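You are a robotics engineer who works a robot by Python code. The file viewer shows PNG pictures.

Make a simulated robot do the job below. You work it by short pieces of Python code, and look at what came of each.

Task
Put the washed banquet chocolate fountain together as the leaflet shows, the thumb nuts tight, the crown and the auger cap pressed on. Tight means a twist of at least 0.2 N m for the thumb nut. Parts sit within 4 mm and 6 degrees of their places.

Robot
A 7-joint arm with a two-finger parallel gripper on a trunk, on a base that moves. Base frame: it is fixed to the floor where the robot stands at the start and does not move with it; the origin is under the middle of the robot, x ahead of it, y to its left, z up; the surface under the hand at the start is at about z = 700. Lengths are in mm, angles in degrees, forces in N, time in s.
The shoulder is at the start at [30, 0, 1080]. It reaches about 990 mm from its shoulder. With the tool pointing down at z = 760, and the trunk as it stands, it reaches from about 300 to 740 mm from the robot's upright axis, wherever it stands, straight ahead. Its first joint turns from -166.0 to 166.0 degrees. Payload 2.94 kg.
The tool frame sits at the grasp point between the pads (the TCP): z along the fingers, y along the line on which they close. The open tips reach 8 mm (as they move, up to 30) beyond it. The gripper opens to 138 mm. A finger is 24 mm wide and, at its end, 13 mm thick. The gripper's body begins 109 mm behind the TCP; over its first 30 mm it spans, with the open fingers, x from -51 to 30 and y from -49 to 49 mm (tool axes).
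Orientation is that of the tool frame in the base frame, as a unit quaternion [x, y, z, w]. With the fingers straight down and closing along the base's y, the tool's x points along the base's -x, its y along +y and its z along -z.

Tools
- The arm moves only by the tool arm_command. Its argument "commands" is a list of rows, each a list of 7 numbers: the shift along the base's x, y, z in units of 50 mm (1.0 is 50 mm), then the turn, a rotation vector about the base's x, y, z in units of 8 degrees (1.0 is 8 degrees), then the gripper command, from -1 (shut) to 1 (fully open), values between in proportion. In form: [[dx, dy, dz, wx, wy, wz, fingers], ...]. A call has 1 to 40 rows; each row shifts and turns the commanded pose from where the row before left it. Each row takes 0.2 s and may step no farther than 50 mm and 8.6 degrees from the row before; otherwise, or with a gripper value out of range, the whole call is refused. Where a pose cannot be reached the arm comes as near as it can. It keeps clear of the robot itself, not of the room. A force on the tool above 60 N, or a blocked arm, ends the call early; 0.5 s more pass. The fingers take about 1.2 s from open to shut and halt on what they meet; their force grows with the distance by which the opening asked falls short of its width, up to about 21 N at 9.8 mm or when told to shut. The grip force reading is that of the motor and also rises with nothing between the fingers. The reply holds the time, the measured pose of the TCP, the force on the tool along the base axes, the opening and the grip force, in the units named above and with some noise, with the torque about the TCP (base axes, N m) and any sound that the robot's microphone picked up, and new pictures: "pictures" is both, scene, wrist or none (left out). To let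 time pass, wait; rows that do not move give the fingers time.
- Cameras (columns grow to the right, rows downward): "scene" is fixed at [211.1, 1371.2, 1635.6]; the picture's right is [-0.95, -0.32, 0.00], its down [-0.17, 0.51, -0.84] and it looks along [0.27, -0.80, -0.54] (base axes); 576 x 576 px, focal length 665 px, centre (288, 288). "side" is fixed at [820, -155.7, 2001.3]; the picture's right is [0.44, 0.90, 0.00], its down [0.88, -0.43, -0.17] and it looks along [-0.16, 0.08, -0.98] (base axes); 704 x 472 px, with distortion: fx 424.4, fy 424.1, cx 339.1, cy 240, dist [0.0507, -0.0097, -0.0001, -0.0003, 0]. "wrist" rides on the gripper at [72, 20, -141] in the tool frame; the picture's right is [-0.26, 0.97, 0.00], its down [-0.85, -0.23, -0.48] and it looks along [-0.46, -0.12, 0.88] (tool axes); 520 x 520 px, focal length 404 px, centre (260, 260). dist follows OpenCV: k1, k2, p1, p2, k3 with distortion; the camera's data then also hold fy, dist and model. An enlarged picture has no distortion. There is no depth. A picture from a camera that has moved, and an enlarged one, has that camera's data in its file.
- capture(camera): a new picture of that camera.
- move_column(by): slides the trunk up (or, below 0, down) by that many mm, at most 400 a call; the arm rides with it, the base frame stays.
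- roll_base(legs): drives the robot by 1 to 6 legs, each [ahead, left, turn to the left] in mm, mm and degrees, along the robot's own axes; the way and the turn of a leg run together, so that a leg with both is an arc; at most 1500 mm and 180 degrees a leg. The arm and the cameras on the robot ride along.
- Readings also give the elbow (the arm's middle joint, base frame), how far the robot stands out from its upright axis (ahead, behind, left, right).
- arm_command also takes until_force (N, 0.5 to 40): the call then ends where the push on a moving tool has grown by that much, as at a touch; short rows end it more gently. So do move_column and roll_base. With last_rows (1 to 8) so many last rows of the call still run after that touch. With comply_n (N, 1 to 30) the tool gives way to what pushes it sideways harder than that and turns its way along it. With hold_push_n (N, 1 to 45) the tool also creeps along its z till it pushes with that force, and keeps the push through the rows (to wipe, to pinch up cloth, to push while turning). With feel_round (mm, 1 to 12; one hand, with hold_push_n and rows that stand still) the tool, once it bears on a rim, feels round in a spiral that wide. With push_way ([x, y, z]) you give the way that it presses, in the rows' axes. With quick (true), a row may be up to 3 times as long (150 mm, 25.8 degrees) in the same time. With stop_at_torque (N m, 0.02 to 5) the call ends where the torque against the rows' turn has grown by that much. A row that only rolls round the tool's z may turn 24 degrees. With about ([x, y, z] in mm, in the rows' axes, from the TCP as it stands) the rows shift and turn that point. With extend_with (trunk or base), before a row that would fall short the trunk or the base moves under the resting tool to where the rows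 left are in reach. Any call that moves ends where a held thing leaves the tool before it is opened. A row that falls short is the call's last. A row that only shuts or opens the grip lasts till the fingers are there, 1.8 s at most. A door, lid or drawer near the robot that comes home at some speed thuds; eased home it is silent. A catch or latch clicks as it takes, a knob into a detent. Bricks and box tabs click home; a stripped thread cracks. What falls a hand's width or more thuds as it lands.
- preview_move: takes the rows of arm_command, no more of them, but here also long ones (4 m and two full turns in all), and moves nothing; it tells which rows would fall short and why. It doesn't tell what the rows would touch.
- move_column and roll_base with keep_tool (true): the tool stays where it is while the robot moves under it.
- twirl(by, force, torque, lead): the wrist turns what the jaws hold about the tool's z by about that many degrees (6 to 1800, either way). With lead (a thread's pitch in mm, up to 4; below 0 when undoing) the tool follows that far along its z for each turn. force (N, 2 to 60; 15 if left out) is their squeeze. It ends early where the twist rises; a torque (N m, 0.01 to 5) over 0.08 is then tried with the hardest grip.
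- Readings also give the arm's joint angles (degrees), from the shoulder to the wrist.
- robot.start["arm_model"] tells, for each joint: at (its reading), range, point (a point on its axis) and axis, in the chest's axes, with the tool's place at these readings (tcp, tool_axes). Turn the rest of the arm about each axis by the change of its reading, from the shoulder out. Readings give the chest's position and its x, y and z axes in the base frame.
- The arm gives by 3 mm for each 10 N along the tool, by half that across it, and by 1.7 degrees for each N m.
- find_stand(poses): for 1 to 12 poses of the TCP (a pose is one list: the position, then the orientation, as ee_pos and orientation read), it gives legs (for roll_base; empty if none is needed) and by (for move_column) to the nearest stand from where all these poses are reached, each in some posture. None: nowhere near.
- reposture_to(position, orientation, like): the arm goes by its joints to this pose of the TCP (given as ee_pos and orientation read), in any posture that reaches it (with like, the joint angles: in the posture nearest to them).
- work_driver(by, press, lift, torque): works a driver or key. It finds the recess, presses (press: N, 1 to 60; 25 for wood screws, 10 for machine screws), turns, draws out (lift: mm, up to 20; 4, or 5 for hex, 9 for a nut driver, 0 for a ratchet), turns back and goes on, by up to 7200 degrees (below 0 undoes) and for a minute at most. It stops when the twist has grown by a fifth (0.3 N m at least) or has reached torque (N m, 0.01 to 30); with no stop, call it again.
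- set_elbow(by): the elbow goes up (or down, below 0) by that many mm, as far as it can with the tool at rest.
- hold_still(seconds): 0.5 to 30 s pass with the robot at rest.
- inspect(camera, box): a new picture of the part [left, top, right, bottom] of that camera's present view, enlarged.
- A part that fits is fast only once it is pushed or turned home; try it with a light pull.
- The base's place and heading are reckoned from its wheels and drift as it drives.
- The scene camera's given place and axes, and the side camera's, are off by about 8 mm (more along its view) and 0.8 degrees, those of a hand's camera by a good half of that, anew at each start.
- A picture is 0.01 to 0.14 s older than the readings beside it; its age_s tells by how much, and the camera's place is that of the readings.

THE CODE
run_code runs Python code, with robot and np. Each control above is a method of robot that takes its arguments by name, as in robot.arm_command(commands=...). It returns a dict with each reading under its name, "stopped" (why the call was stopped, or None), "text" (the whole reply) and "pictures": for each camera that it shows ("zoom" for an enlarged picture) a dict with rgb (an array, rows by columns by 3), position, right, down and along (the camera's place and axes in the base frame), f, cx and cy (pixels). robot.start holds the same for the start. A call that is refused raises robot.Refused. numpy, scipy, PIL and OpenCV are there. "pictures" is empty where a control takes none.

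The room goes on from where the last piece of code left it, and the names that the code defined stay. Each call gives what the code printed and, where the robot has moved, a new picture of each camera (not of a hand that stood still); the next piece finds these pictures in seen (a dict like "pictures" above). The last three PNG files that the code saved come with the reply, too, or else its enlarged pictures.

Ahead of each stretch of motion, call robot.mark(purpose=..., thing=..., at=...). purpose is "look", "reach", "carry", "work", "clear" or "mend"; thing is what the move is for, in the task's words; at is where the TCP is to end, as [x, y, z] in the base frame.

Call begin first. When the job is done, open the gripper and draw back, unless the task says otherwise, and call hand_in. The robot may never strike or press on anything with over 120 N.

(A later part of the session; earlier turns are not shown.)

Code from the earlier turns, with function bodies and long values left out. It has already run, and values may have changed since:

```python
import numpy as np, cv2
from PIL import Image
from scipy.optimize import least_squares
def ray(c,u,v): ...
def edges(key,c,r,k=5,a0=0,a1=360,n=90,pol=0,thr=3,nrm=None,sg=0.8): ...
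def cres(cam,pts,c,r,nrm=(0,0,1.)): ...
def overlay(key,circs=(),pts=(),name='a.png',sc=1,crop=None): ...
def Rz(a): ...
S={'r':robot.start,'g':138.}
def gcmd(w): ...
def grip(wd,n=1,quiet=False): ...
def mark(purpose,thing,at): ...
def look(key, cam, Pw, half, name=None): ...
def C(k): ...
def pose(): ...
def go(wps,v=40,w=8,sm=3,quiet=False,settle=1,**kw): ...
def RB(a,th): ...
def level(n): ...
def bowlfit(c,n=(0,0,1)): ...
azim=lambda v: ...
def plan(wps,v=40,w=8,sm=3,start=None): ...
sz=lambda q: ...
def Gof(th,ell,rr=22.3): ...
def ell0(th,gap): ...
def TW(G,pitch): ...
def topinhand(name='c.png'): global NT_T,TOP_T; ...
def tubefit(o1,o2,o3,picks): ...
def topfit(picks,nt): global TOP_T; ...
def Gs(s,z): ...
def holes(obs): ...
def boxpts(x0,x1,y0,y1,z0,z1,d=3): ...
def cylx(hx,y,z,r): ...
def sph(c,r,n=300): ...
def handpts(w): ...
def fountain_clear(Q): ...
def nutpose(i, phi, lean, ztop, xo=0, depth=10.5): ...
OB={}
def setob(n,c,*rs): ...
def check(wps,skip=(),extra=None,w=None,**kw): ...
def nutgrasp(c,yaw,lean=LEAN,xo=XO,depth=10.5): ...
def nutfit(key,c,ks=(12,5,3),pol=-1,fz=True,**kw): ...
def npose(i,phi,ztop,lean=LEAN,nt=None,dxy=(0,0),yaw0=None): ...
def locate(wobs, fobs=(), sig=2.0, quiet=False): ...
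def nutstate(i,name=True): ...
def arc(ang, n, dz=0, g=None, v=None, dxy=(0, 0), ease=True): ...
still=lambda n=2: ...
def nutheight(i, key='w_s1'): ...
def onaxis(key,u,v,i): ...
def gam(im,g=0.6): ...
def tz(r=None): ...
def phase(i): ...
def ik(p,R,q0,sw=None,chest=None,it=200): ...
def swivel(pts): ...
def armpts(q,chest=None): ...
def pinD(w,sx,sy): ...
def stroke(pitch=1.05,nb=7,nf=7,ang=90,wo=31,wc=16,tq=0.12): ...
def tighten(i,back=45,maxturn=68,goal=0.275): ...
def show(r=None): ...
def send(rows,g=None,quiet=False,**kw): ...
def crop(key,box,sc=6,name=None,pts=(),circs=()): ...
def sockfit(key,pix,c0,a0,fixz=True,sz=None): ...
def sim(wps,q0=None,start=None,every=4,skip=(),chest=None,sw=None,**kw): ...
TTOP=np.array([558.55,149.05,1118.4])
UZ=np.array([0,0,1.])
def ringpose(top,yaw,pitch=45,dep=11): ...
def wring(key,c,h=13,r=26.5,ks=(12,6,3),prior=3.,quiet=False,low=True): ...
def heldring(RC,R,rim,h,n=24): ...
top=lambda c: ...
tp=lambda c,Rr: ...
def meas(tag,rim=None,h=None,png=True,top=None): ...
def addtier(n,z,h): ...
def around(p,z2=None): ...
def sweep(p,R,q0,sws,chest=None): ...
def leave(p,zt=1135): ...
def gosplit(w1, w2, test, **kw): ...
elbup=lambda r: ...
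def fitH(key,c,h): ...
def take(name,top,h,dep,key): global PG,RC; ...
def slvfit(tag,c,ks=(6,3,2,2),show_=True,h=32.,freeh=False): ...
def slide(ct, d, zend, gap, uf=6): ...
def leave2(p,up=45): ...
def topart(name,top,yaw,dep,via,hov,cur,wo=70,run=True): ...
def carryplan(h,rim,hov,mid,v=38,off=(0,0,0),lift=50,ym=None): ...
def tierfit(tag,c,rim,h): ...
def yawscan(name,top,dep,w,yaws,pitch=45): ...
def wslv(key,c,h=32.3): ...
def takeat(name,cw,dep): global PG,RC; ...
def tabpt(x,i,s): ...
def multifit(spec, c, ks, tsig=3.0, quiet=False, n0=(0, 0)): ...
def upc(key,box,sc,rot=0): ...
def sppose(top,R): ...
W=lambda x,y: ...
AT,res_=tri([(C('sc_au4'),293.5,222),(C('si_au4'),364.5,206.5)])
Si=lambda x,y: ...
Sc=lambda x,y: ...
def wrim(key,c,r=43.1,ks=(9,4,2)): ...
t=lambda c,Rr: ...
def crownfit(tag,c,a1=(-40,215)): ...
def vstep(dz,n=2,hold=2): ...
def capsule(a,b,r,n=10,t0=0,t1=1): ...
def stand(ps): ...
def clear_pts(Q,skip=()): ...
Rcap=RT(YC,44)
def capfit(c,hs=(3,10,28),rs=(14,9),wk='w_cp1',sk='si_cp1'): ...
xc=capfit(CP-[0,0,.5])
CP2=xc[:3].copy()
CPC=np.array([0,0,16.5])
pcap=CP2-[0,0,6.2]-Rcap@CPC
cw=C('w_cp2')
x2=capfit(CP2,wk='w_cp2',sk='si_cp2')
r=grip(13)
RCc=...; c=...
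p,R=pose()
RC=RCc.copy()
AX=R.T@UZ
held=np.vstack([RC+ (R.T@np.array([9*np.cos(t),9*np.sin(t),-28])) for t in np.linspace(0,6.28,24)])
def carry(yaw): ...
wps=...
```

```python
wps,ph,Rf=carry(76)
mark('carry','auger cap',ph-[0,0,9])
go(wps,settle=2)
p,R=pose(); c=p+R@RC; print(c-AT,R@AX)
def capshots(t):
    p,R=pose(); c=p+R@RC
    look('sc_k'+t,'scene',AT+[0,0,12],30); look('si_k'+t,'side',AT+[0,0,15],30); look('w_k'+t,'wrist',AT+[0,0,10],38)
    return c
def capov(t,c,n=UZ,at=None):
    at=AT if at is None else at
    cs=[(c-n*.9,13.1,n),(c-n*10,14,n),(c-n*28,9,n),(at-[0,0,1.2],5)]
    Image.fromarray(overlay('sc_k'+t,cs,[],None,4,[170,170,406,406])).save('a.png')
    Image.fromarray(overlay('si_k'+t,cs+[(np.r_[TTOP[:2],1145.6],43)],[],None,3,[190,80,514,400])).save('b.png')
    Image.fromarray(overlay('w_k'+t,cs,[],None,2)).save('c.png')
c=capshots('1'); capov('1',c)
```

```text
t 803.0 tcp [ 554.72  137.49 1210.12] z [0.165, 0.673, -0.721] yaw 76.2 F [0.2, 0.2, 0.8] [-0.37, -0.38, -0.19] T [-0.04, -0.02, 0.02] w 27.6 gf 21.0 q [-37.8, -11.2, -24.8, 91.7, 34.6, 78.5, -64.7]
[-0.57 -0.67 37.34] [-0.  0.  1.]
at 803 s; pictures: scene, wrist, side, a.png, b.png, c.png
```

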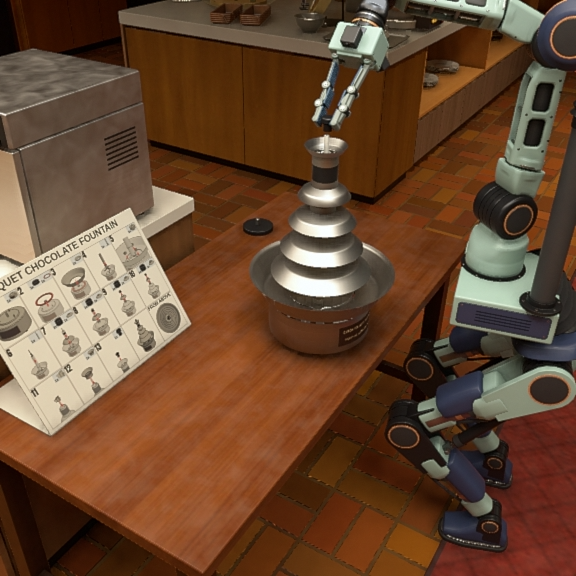

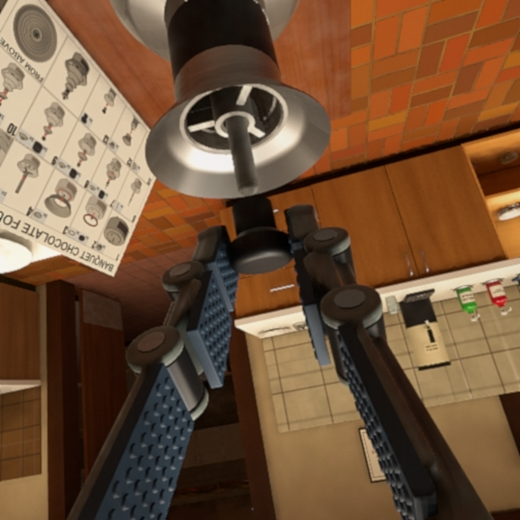

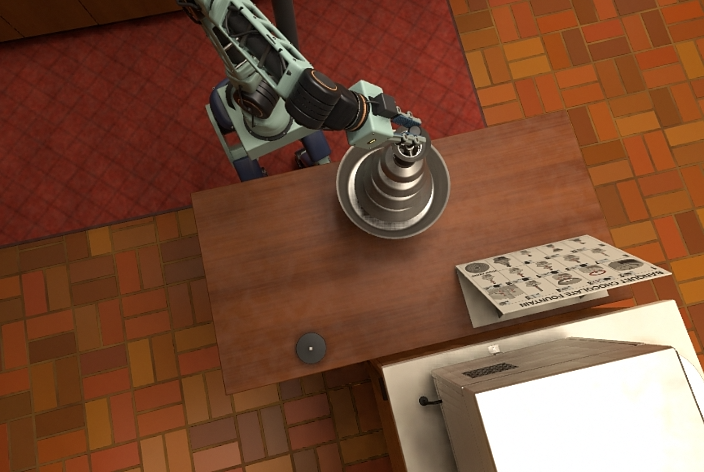

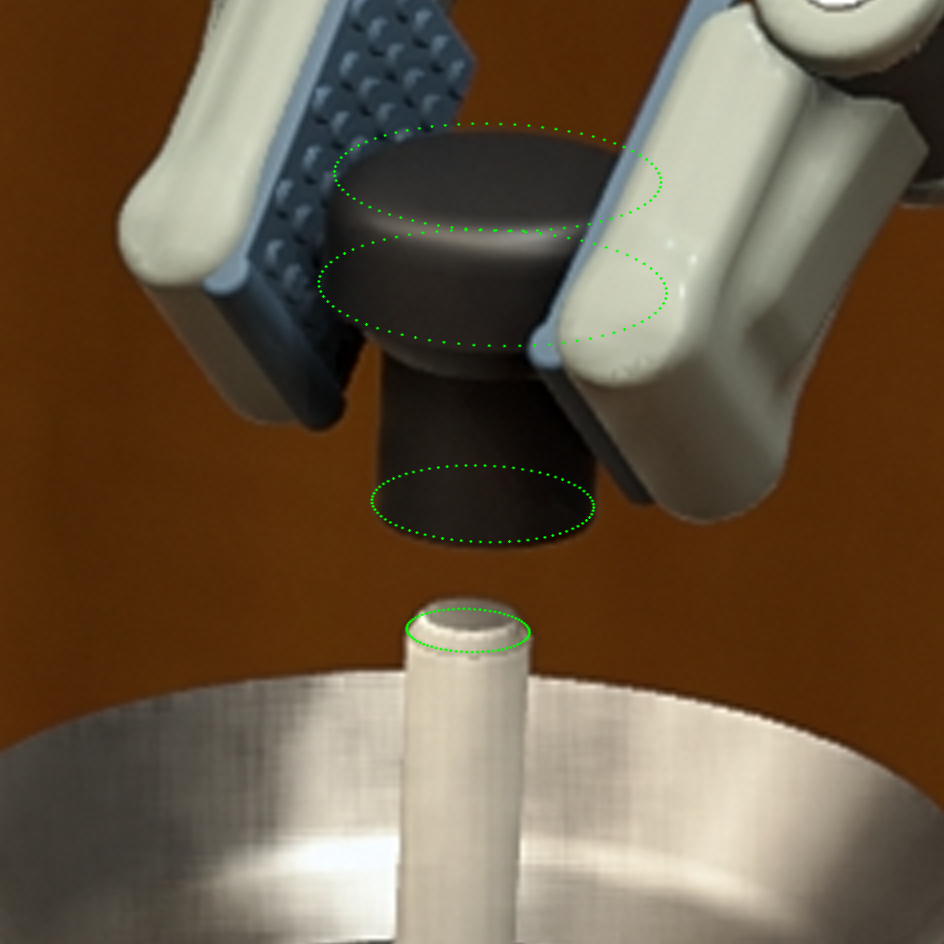

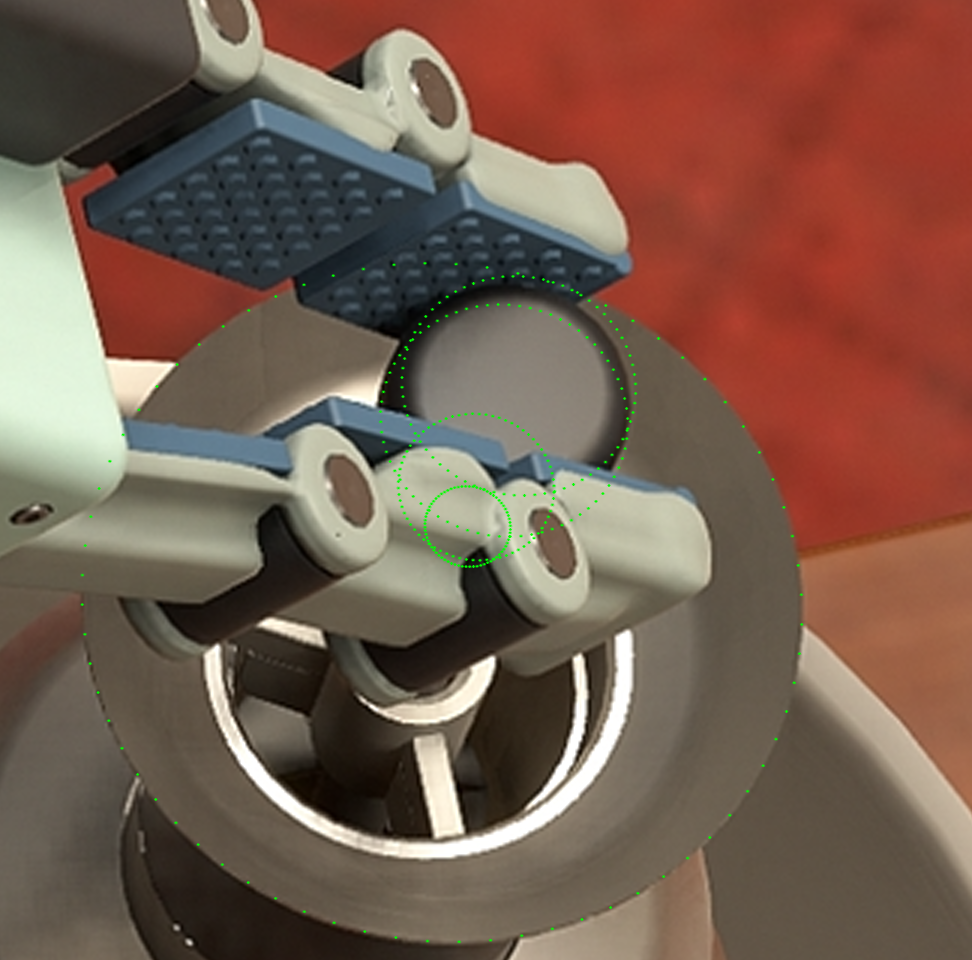

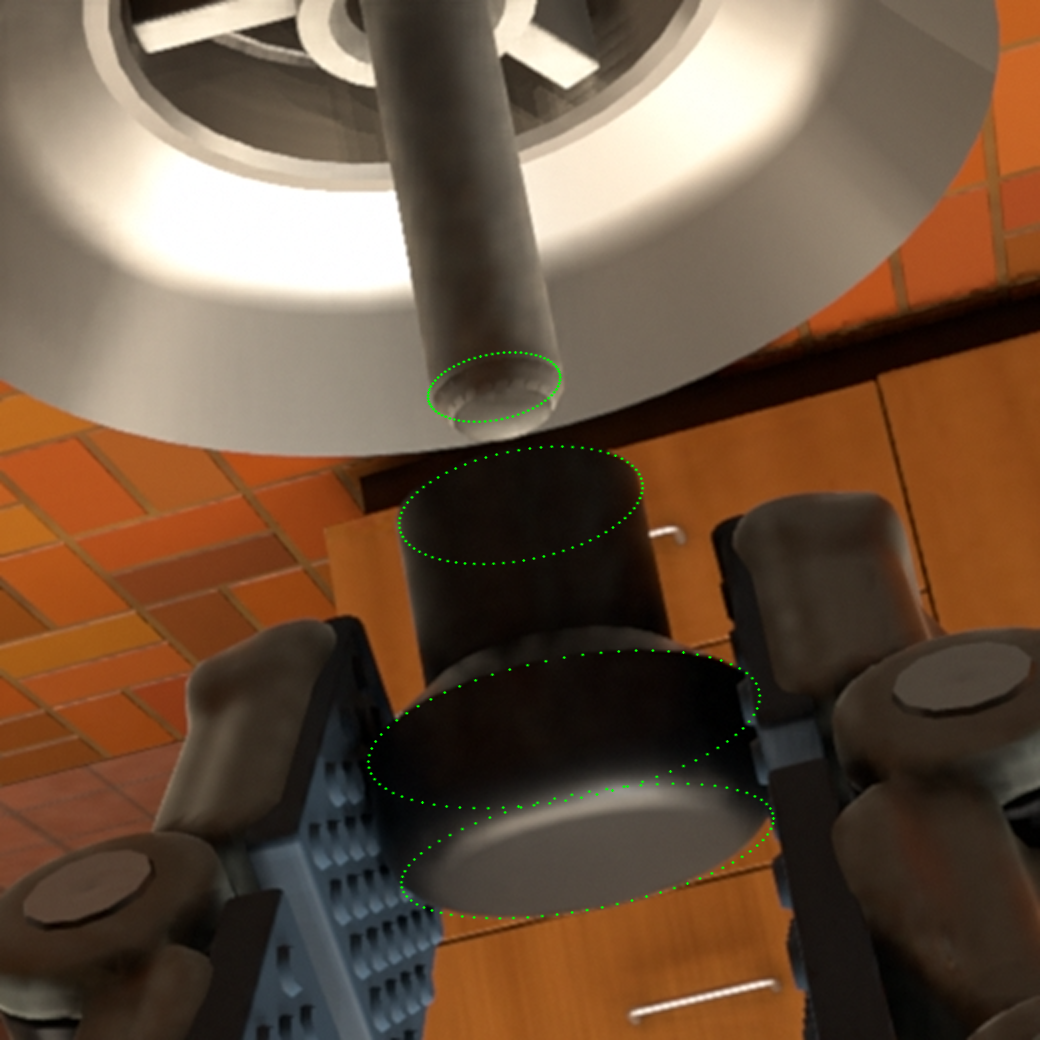

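```python
asc=azim(AT-C('sc_k1')['position']); asi=azim(AT-C('si_k1')['position'])
def capfit2(t,c,ks=(4,2.5,2)):
    c=np.array(c,float)
    for k in ks:
        sp=[('sc_k'+t,28,8.9,asc+100,asc+255),('sc_k'+t,.9,13.1,asc-30,asc+15),('si_k'+t,2,13.9,asi-80,asi+0),('si_k'+t,9.5,14,asi+75,asi+95)]
        E=[(key,edges(key,c-[0,0,d],r,k=k,a0=a0,a1=a1,n=int((a1-a0)/3),thr=1.5),d,r) for key,d,r,a0,a1 in sp]
        s=least_squares(lambda x:np.concatenate([cres(C(key),e,x-[0,0,d],r,UZ) for key,e,d,r in E if len(e)]),c,loss='cauchy',f_scale=.5); c=s.x
    print(c,c-AT,np.median(abs(s.fun)),[len(e[1]) for e in E]); return c
c1=capfit2('1',c+[-.3,0,-.5])
# shaft axis in the scene picture, from its two silhouettes
def silh(key,P,r,k=4):
    cam=C(key); a=azim(P-cam['position']); o=[]
    for s in(-90,90):
        e=edges(key,P,r,k=k,a0=a+s-.5,a1=a+s+.5,n=2,thr=1.5); 
        if len(e)==0: return None
        d=ray(cam,*e.mean(0)); n=np.array([-np.sin(np.radians(a)),np.cos(np.radians(a)),0]); f=np.array([np.cos(np.radians(a)),np.sin(np.radians(a)),0])
        X=cam['position']+d*((P-cam['position'])@f)/(d@f); o.append((X-P)@n)
    return np.round([np.mean(o),(o[1]-o[0])/2],2)
for key in('sc_k1','w_k1'):
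    print(key,'az',azim(AT-C(key)['position']),'shaft',[silh(key,AT-[0,0,d],5) for d in(2.5,4,8,14)],'neck',[silh(key,np.r_[AT[:2],c1[2]-d],8.9,8) for d in(27,26,25,22,18)])
capov('1',c1)
```

```text
[ 557.43  147.1  1203.08] [-0.49 -1.82 36.35] 0.09708193349706683 [51, 15, 23, 6]
sc_k1 az -74.7127499506743 shaft [array([-0.07,  5.01]), array([-0.06,  5.05]), array([-0.09,  5.03]), array([-0.06,  5.15])] neck [array([-0.98,  8.81]), array([-0.91,  8.83]), array([-0.91,  8.88]), None, array([1.05, 9.76])]
w_k1 az 68.60361117221797 shaft [array([0.34, 4.99]), array([0.32, 4.96]), array([0.33, 4.99]), array([0.28, 4.92])] neck [array([0.12, 8.97]), array([0.15, 8.97]), array([0.2 , 8.94]), array([0.13, 8.98]), array([0.11, 9.02])]
at 803 s; pictures: a.png, b.png, c.png
```

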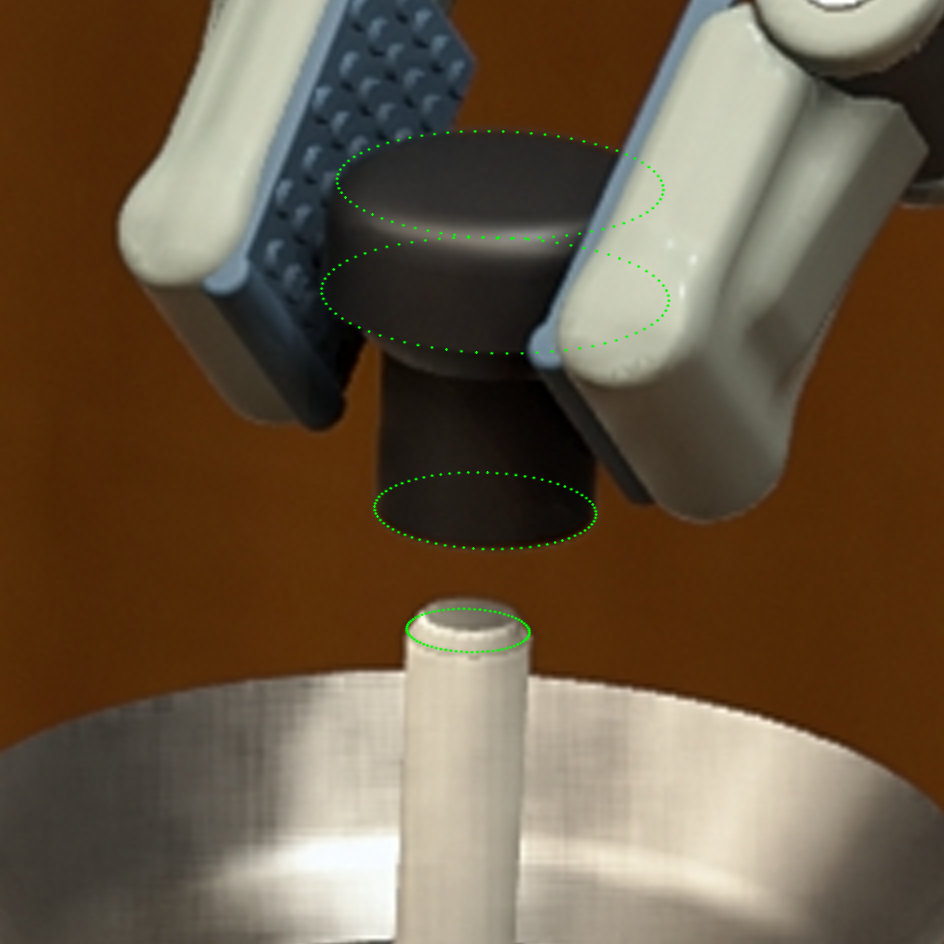

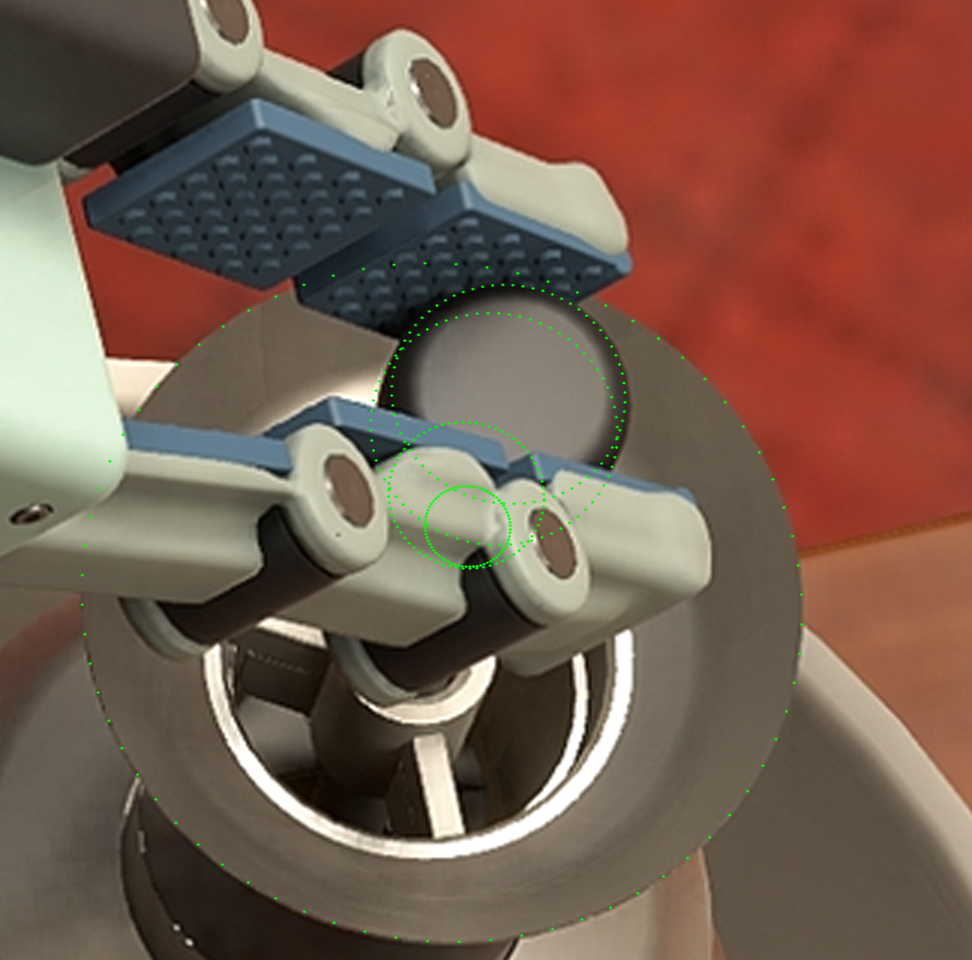

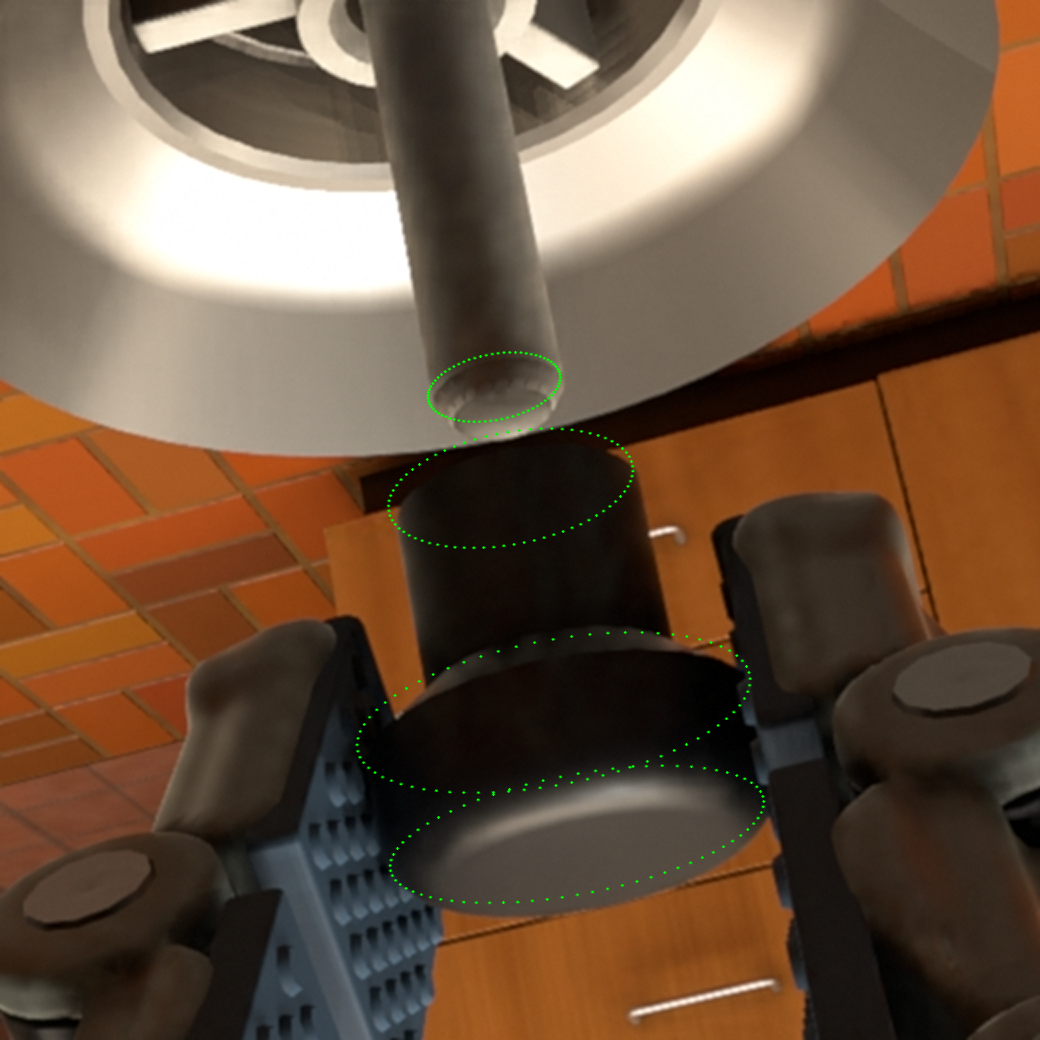

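```python
mark('carry','auger cap',p+[.5,1.7,-28])
d=np.array([.47,1.7,-6.3]); send([[*(d/2/50),0,0,0,gcmd(S['g'])]]*2+still(2))
c=capshots('2'); c2=capfit2('2',c1+d)
def offs(t,cz,ds=(27,26,25)):
    A=[];b=[]
    for key in('sc_k'+t,'w_k'+t):
        a=np.radians(azim(AT-C(key)['position'])); sh=[silh(key,AT-[0,0,d],5) for d in(6,9,14)]; ne=[silh(key,np.r_[AT[:2],cz-d],8.9,7) for d in ds]
        print(key,sh,ne); A.append([-np.sin(a),np.cos(a)]); b.append(np.median([x[0] for x in ne if x is not None])-np.median([x[0] for x in sh if x is not None]))
    o=np.linalg.solve(A,b); print('offset',o); return o
o2=offs('2',c2[2],(26,25,24)); capov('2',c2)
```

```text
t 803.9 tcp [ 555.47  139.71 1203.71] z [0.166, 0.673, -0.721] yaw 76.2 F [-0.1, 0.2, 0.1] [-0.21, 0.18, -0.65] T [-0.04, 0.02, 0.04] w 27.6 gf 21.4 q [-37.8, -11.3, -24.6, 92.9, 34.6, 77.5, -65.1]
[ 557.93  149.49 1196.91] [ 0.01  0.57 30.17] 0.09555998509673193 [51, 15, 21, 6]
sc_k2 [array([-0.04,  5.  ]), array([-0.03,  4.94]), array([-0.04,  5.07])] [array([0.12, 8.87]), array([0.15, 8.86]), array([-0.44,  9.44])]
w_k2 [array([-0.16,  4.89]), array([-0.25,  4.81]), array([-0.1,  4.9])] [array([0.26, 8.82]), array([0.26, 8.82]), array([0.28, 8.83])]
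offset [-0.09  0.93]
at 804 s; pictures: scene, wrist, side, a.png, b.png, c.png
```

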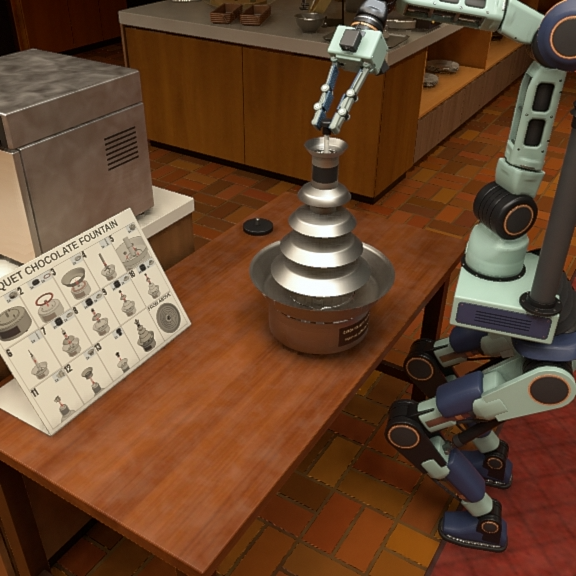

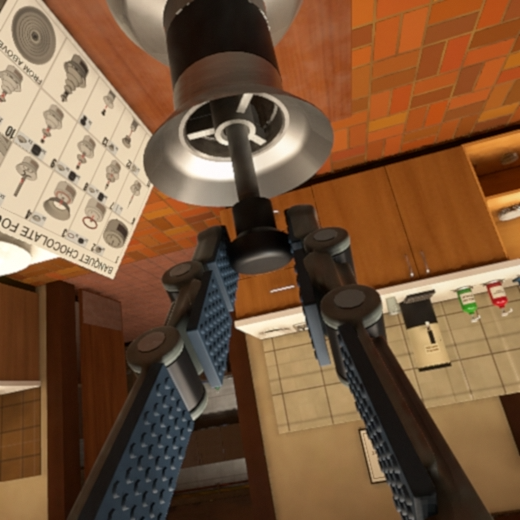

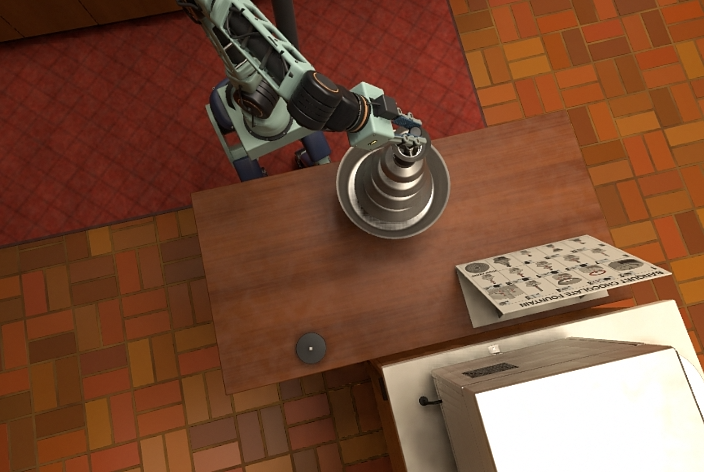

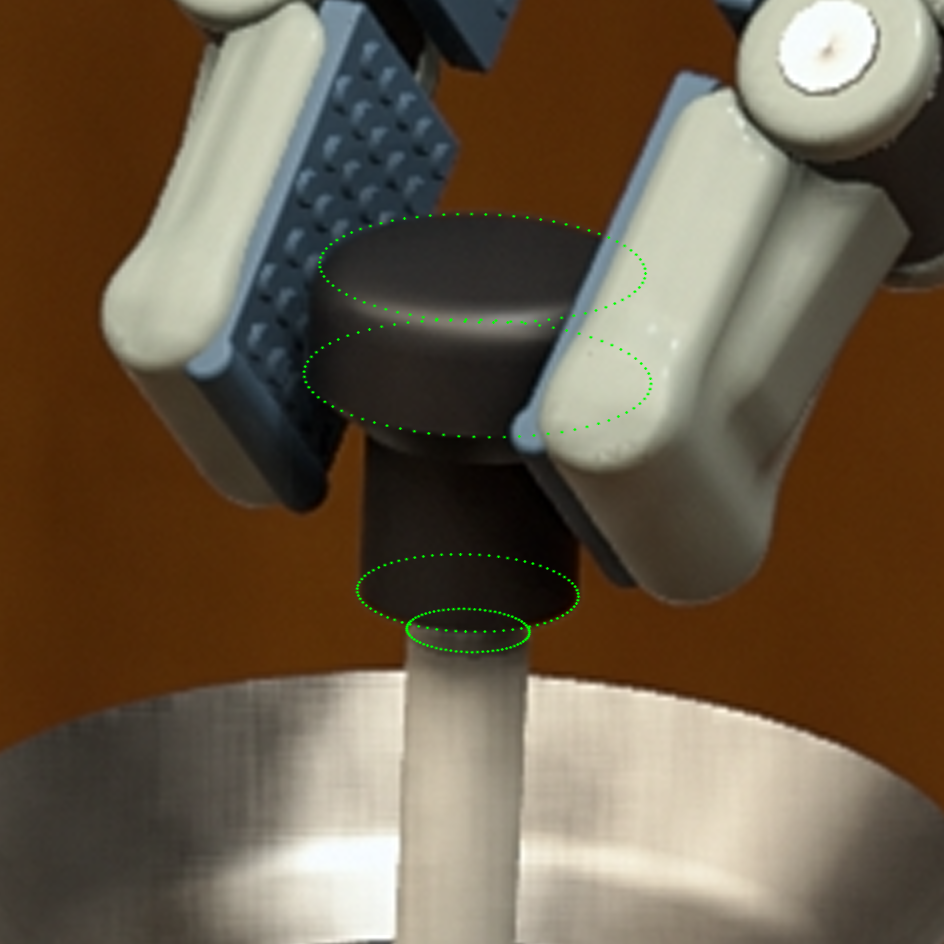

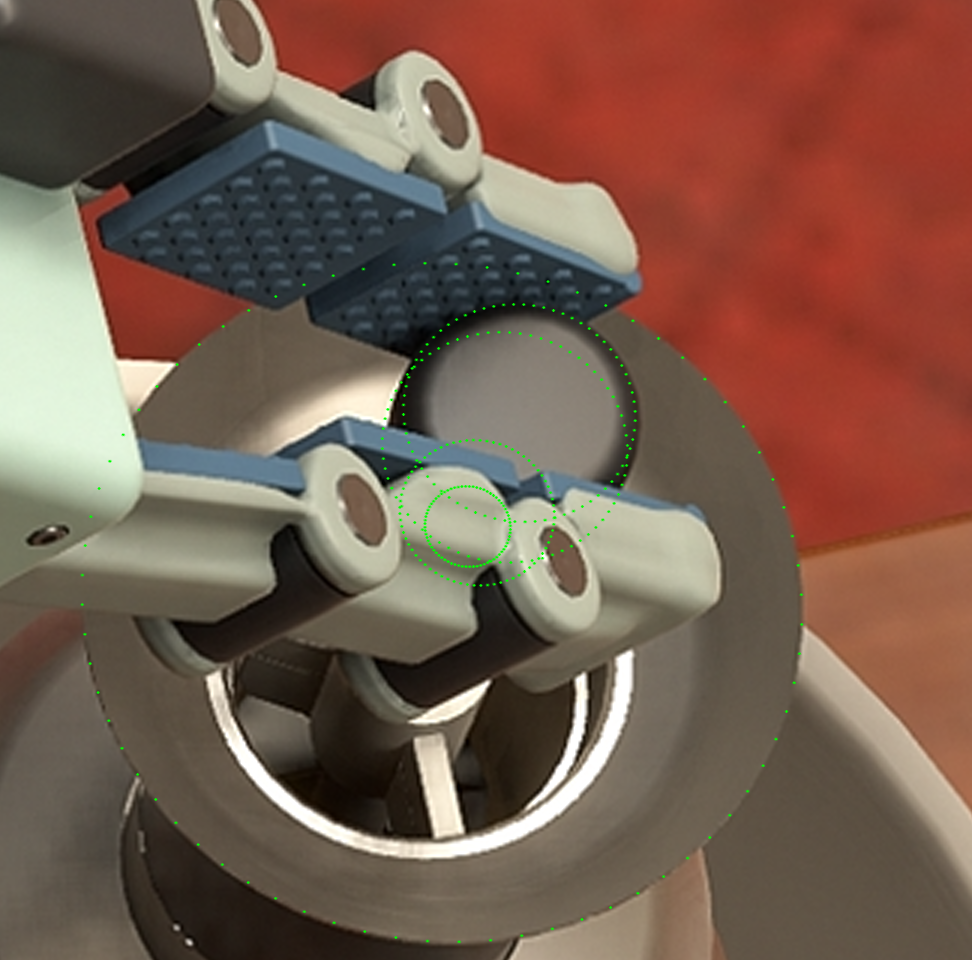

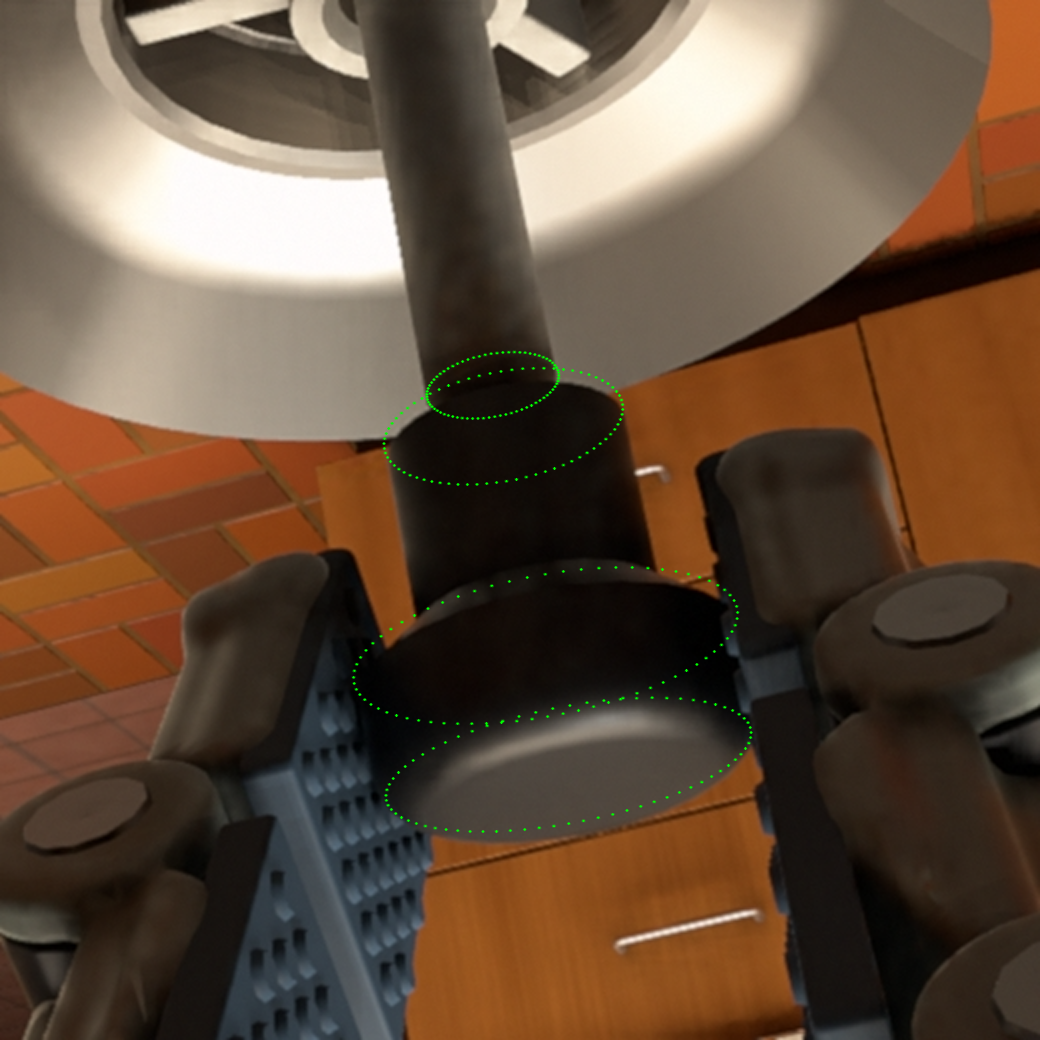

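```python
mark('carry','auger cap',pose()[0]+[0,-.7,-20])
z0=pose()[0][2]
rows=[[0,-.8/50,-1.2/50,0,0,0,gcmd(S['g'])]]+[[0,0,-1.5/50,0,0,0,gcmd(S['g'])]]*15
r=send(rows,until_force=4); print(r['stopped'],'down',z0-pose()[0][2])
c=capshots('3'); c3=capfit2('3',c2+[0,-.7,pose()[0][2]-z0]); capov('3',c3)
```

```text
>> ["stopped in row 14: the force on the tool changed by as much as was asked; the commanded pose now lies on the row's line, as far along as the tool got"]
t 807.1 tcp [ 556.23  139.23 1188.79] z [0.168, 0.675, -0.718] yaw 76.1 F [-0.1, -0.2, 0.6]  T [0.05, 0.01, -0.01] w 27.6 gf 21.2 q [-37.6, -11.8, -24.6, 95.8, 34.9, 75.4, -66.7]
stopped in row 14: the force on the tool changed by as much as was asked; the commanded pose now lies on the row's line, as far along as the tool got down 14.92005403357507
[ 558.58  148.68 1182.09] [ 0.66 -0.24 15.36] 0.17675284637892696 [51, 15, 22, 6]
at 807 s; pictures: scene, wrist, side, a.png, b.png, c.png
```

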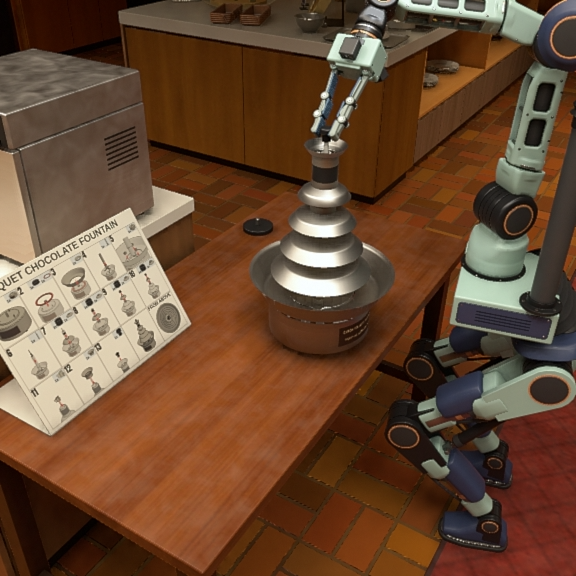

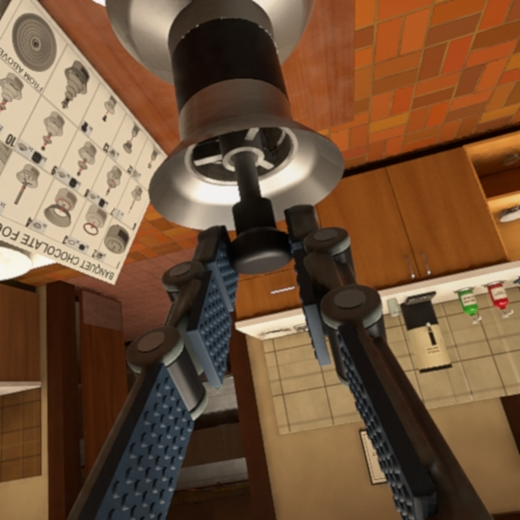

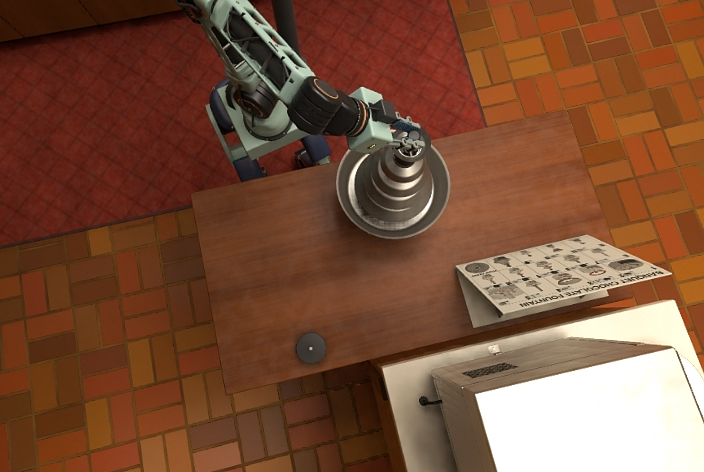

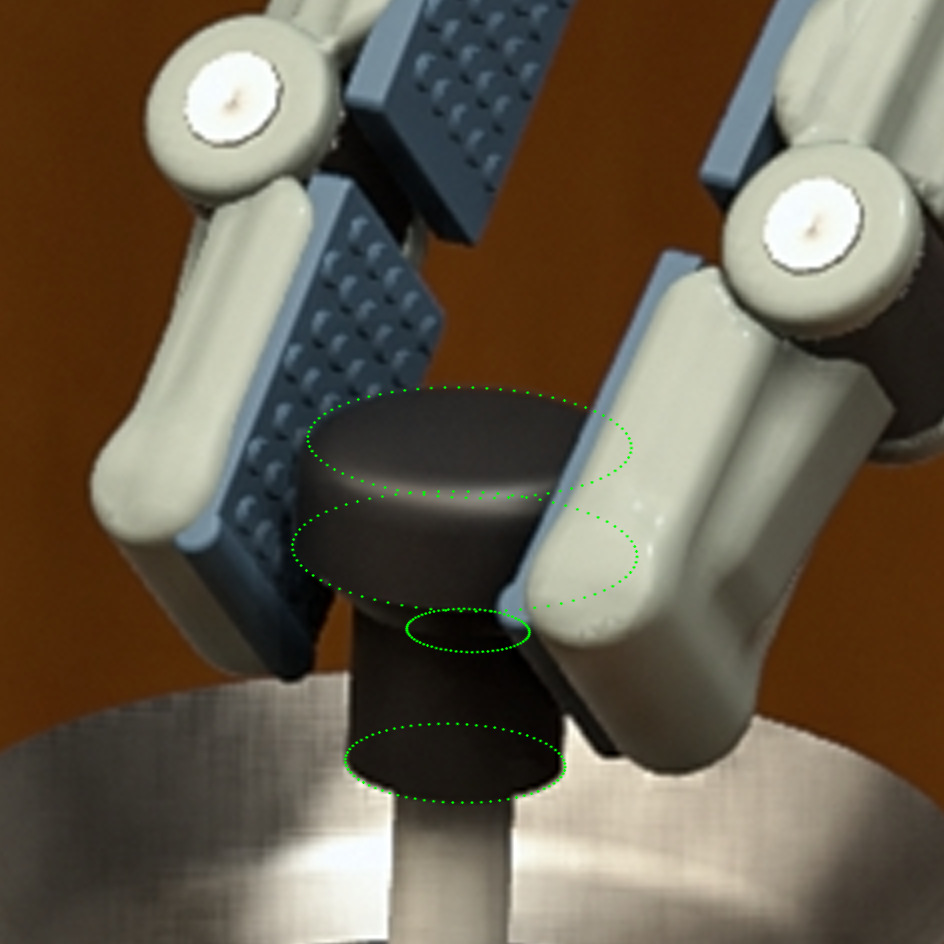

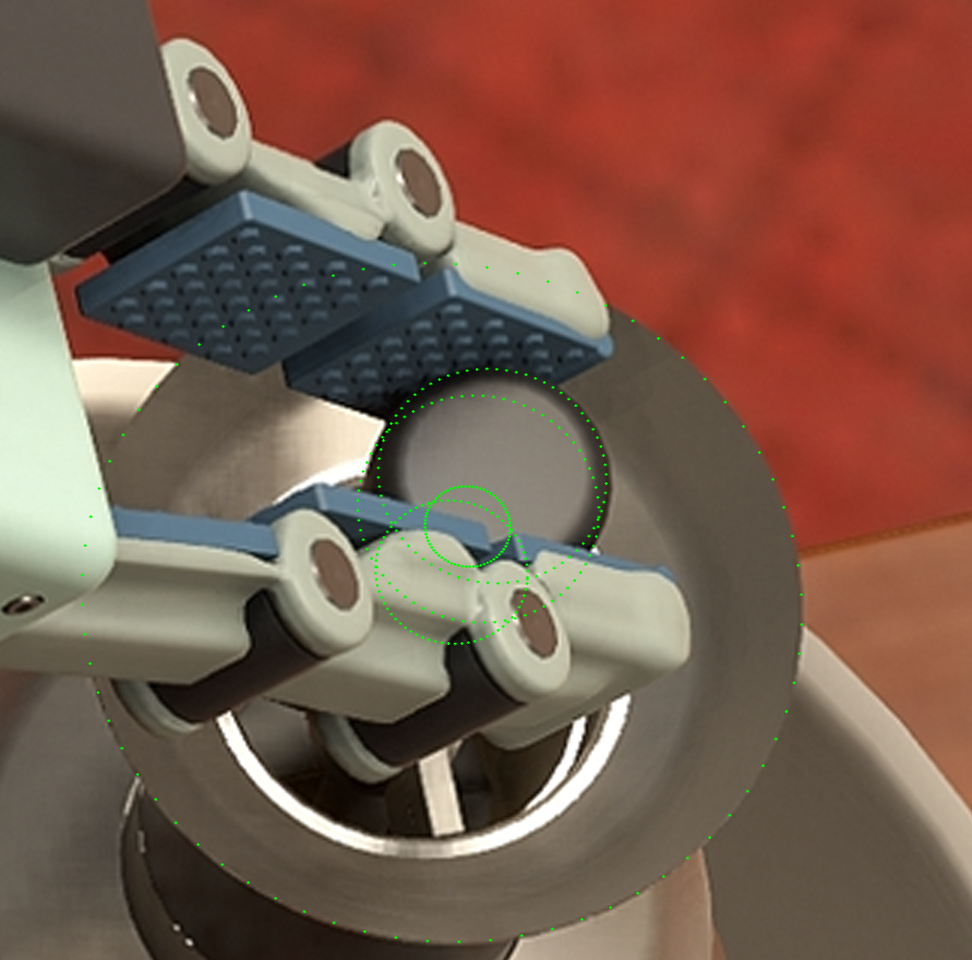

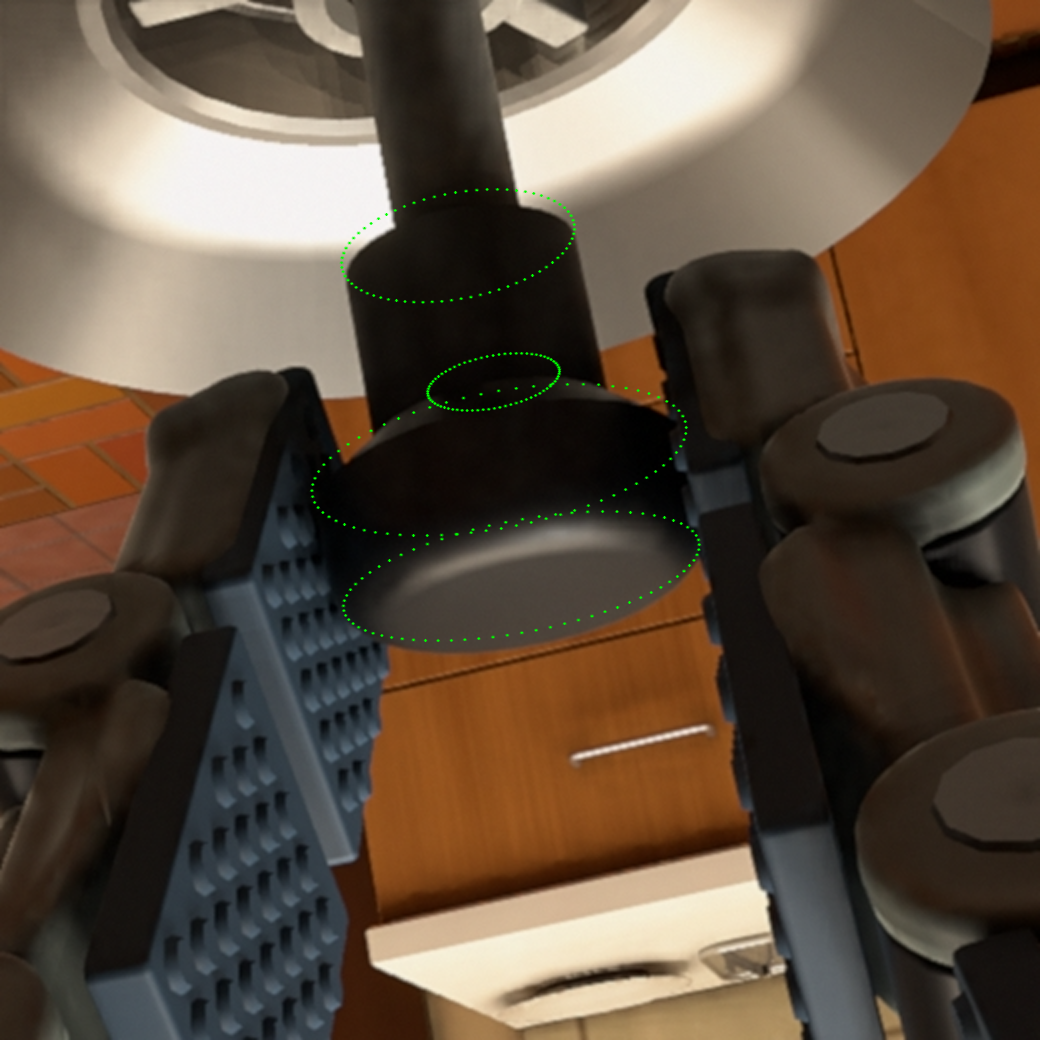

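```python
mark('work','auger cap',pose()[0]-[0,0,3])
z1=pose()[0][2]; snapped=False; tot=0
for i in range(6):
    dz=2.0; r=vstep(-dz); tot+=dz; F=r['mean force'][2]; snapped|='snap' in r['text']
    print('   cmd',tot,'sunk %.2f'%(z1-pose()[0][2]),'F',F,snapped)
    if r['stopped'] or F>9 or (snapped and F>5): break
c=capshots('4'); c4=capfit2('4',c3+[0,0,pose()[0][2]-z1]); capov('4',c4)
```

```text
t 808.1 tcp [ 554.49  138.41 1188.77] z [0.169, 0.677, -0.717] yaw 76.2 F [0.1, -0.3, 4.6] [0.07, 0.26, 5.11] T [0.01, -0.03, 0.01] w 27.6 gf 21.4 q [-37.6, -12.1, -24.6, 96.2, 35.0, 75.2, -67.0]
   cmd 2.0 sunk 0.02 F 5.11 False
t 809.0 tcp [ 554.09  137.78 1187.51] z [0.17, 0.68, -0.713] yaw 76.2 F [-0.3, 0.1, 8.8] [0.09, -0.04, 8.63] T [0.06, -0.05, -0.01] w 27.6 gf 21.2 q [-37.6, -12.3, -24.6, 96.6, 35.1, 74.9, -67.2]
   cmd 4.0 sunk 1.28 F 8.63 False
   >> ['heard: snap']
t 809.9 tcp [ 554.21  138.14 1187.79] z [0.169, 0.68, -0.713] yaw 76.2 F [0.0, 0.0, 11.0] [-0.06, -0.05, 9.89] T [0.07, 0.04, 0.03] w 27.6 gf 20.6 q [-37.6, -12.2, -24.6, 96.7, 35.2, 74.9, -67.2]
   cmd 6.0 sunk 1.01 F 9.89 True
[ 557.3   148.17 1180.8 ] [-0.61 -0.75 14.06] 0.18301479103493815 [51, 15, 21, 6]
at 810 s; pictures: scene, wrist, side, a.png, b.png, c.png
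```

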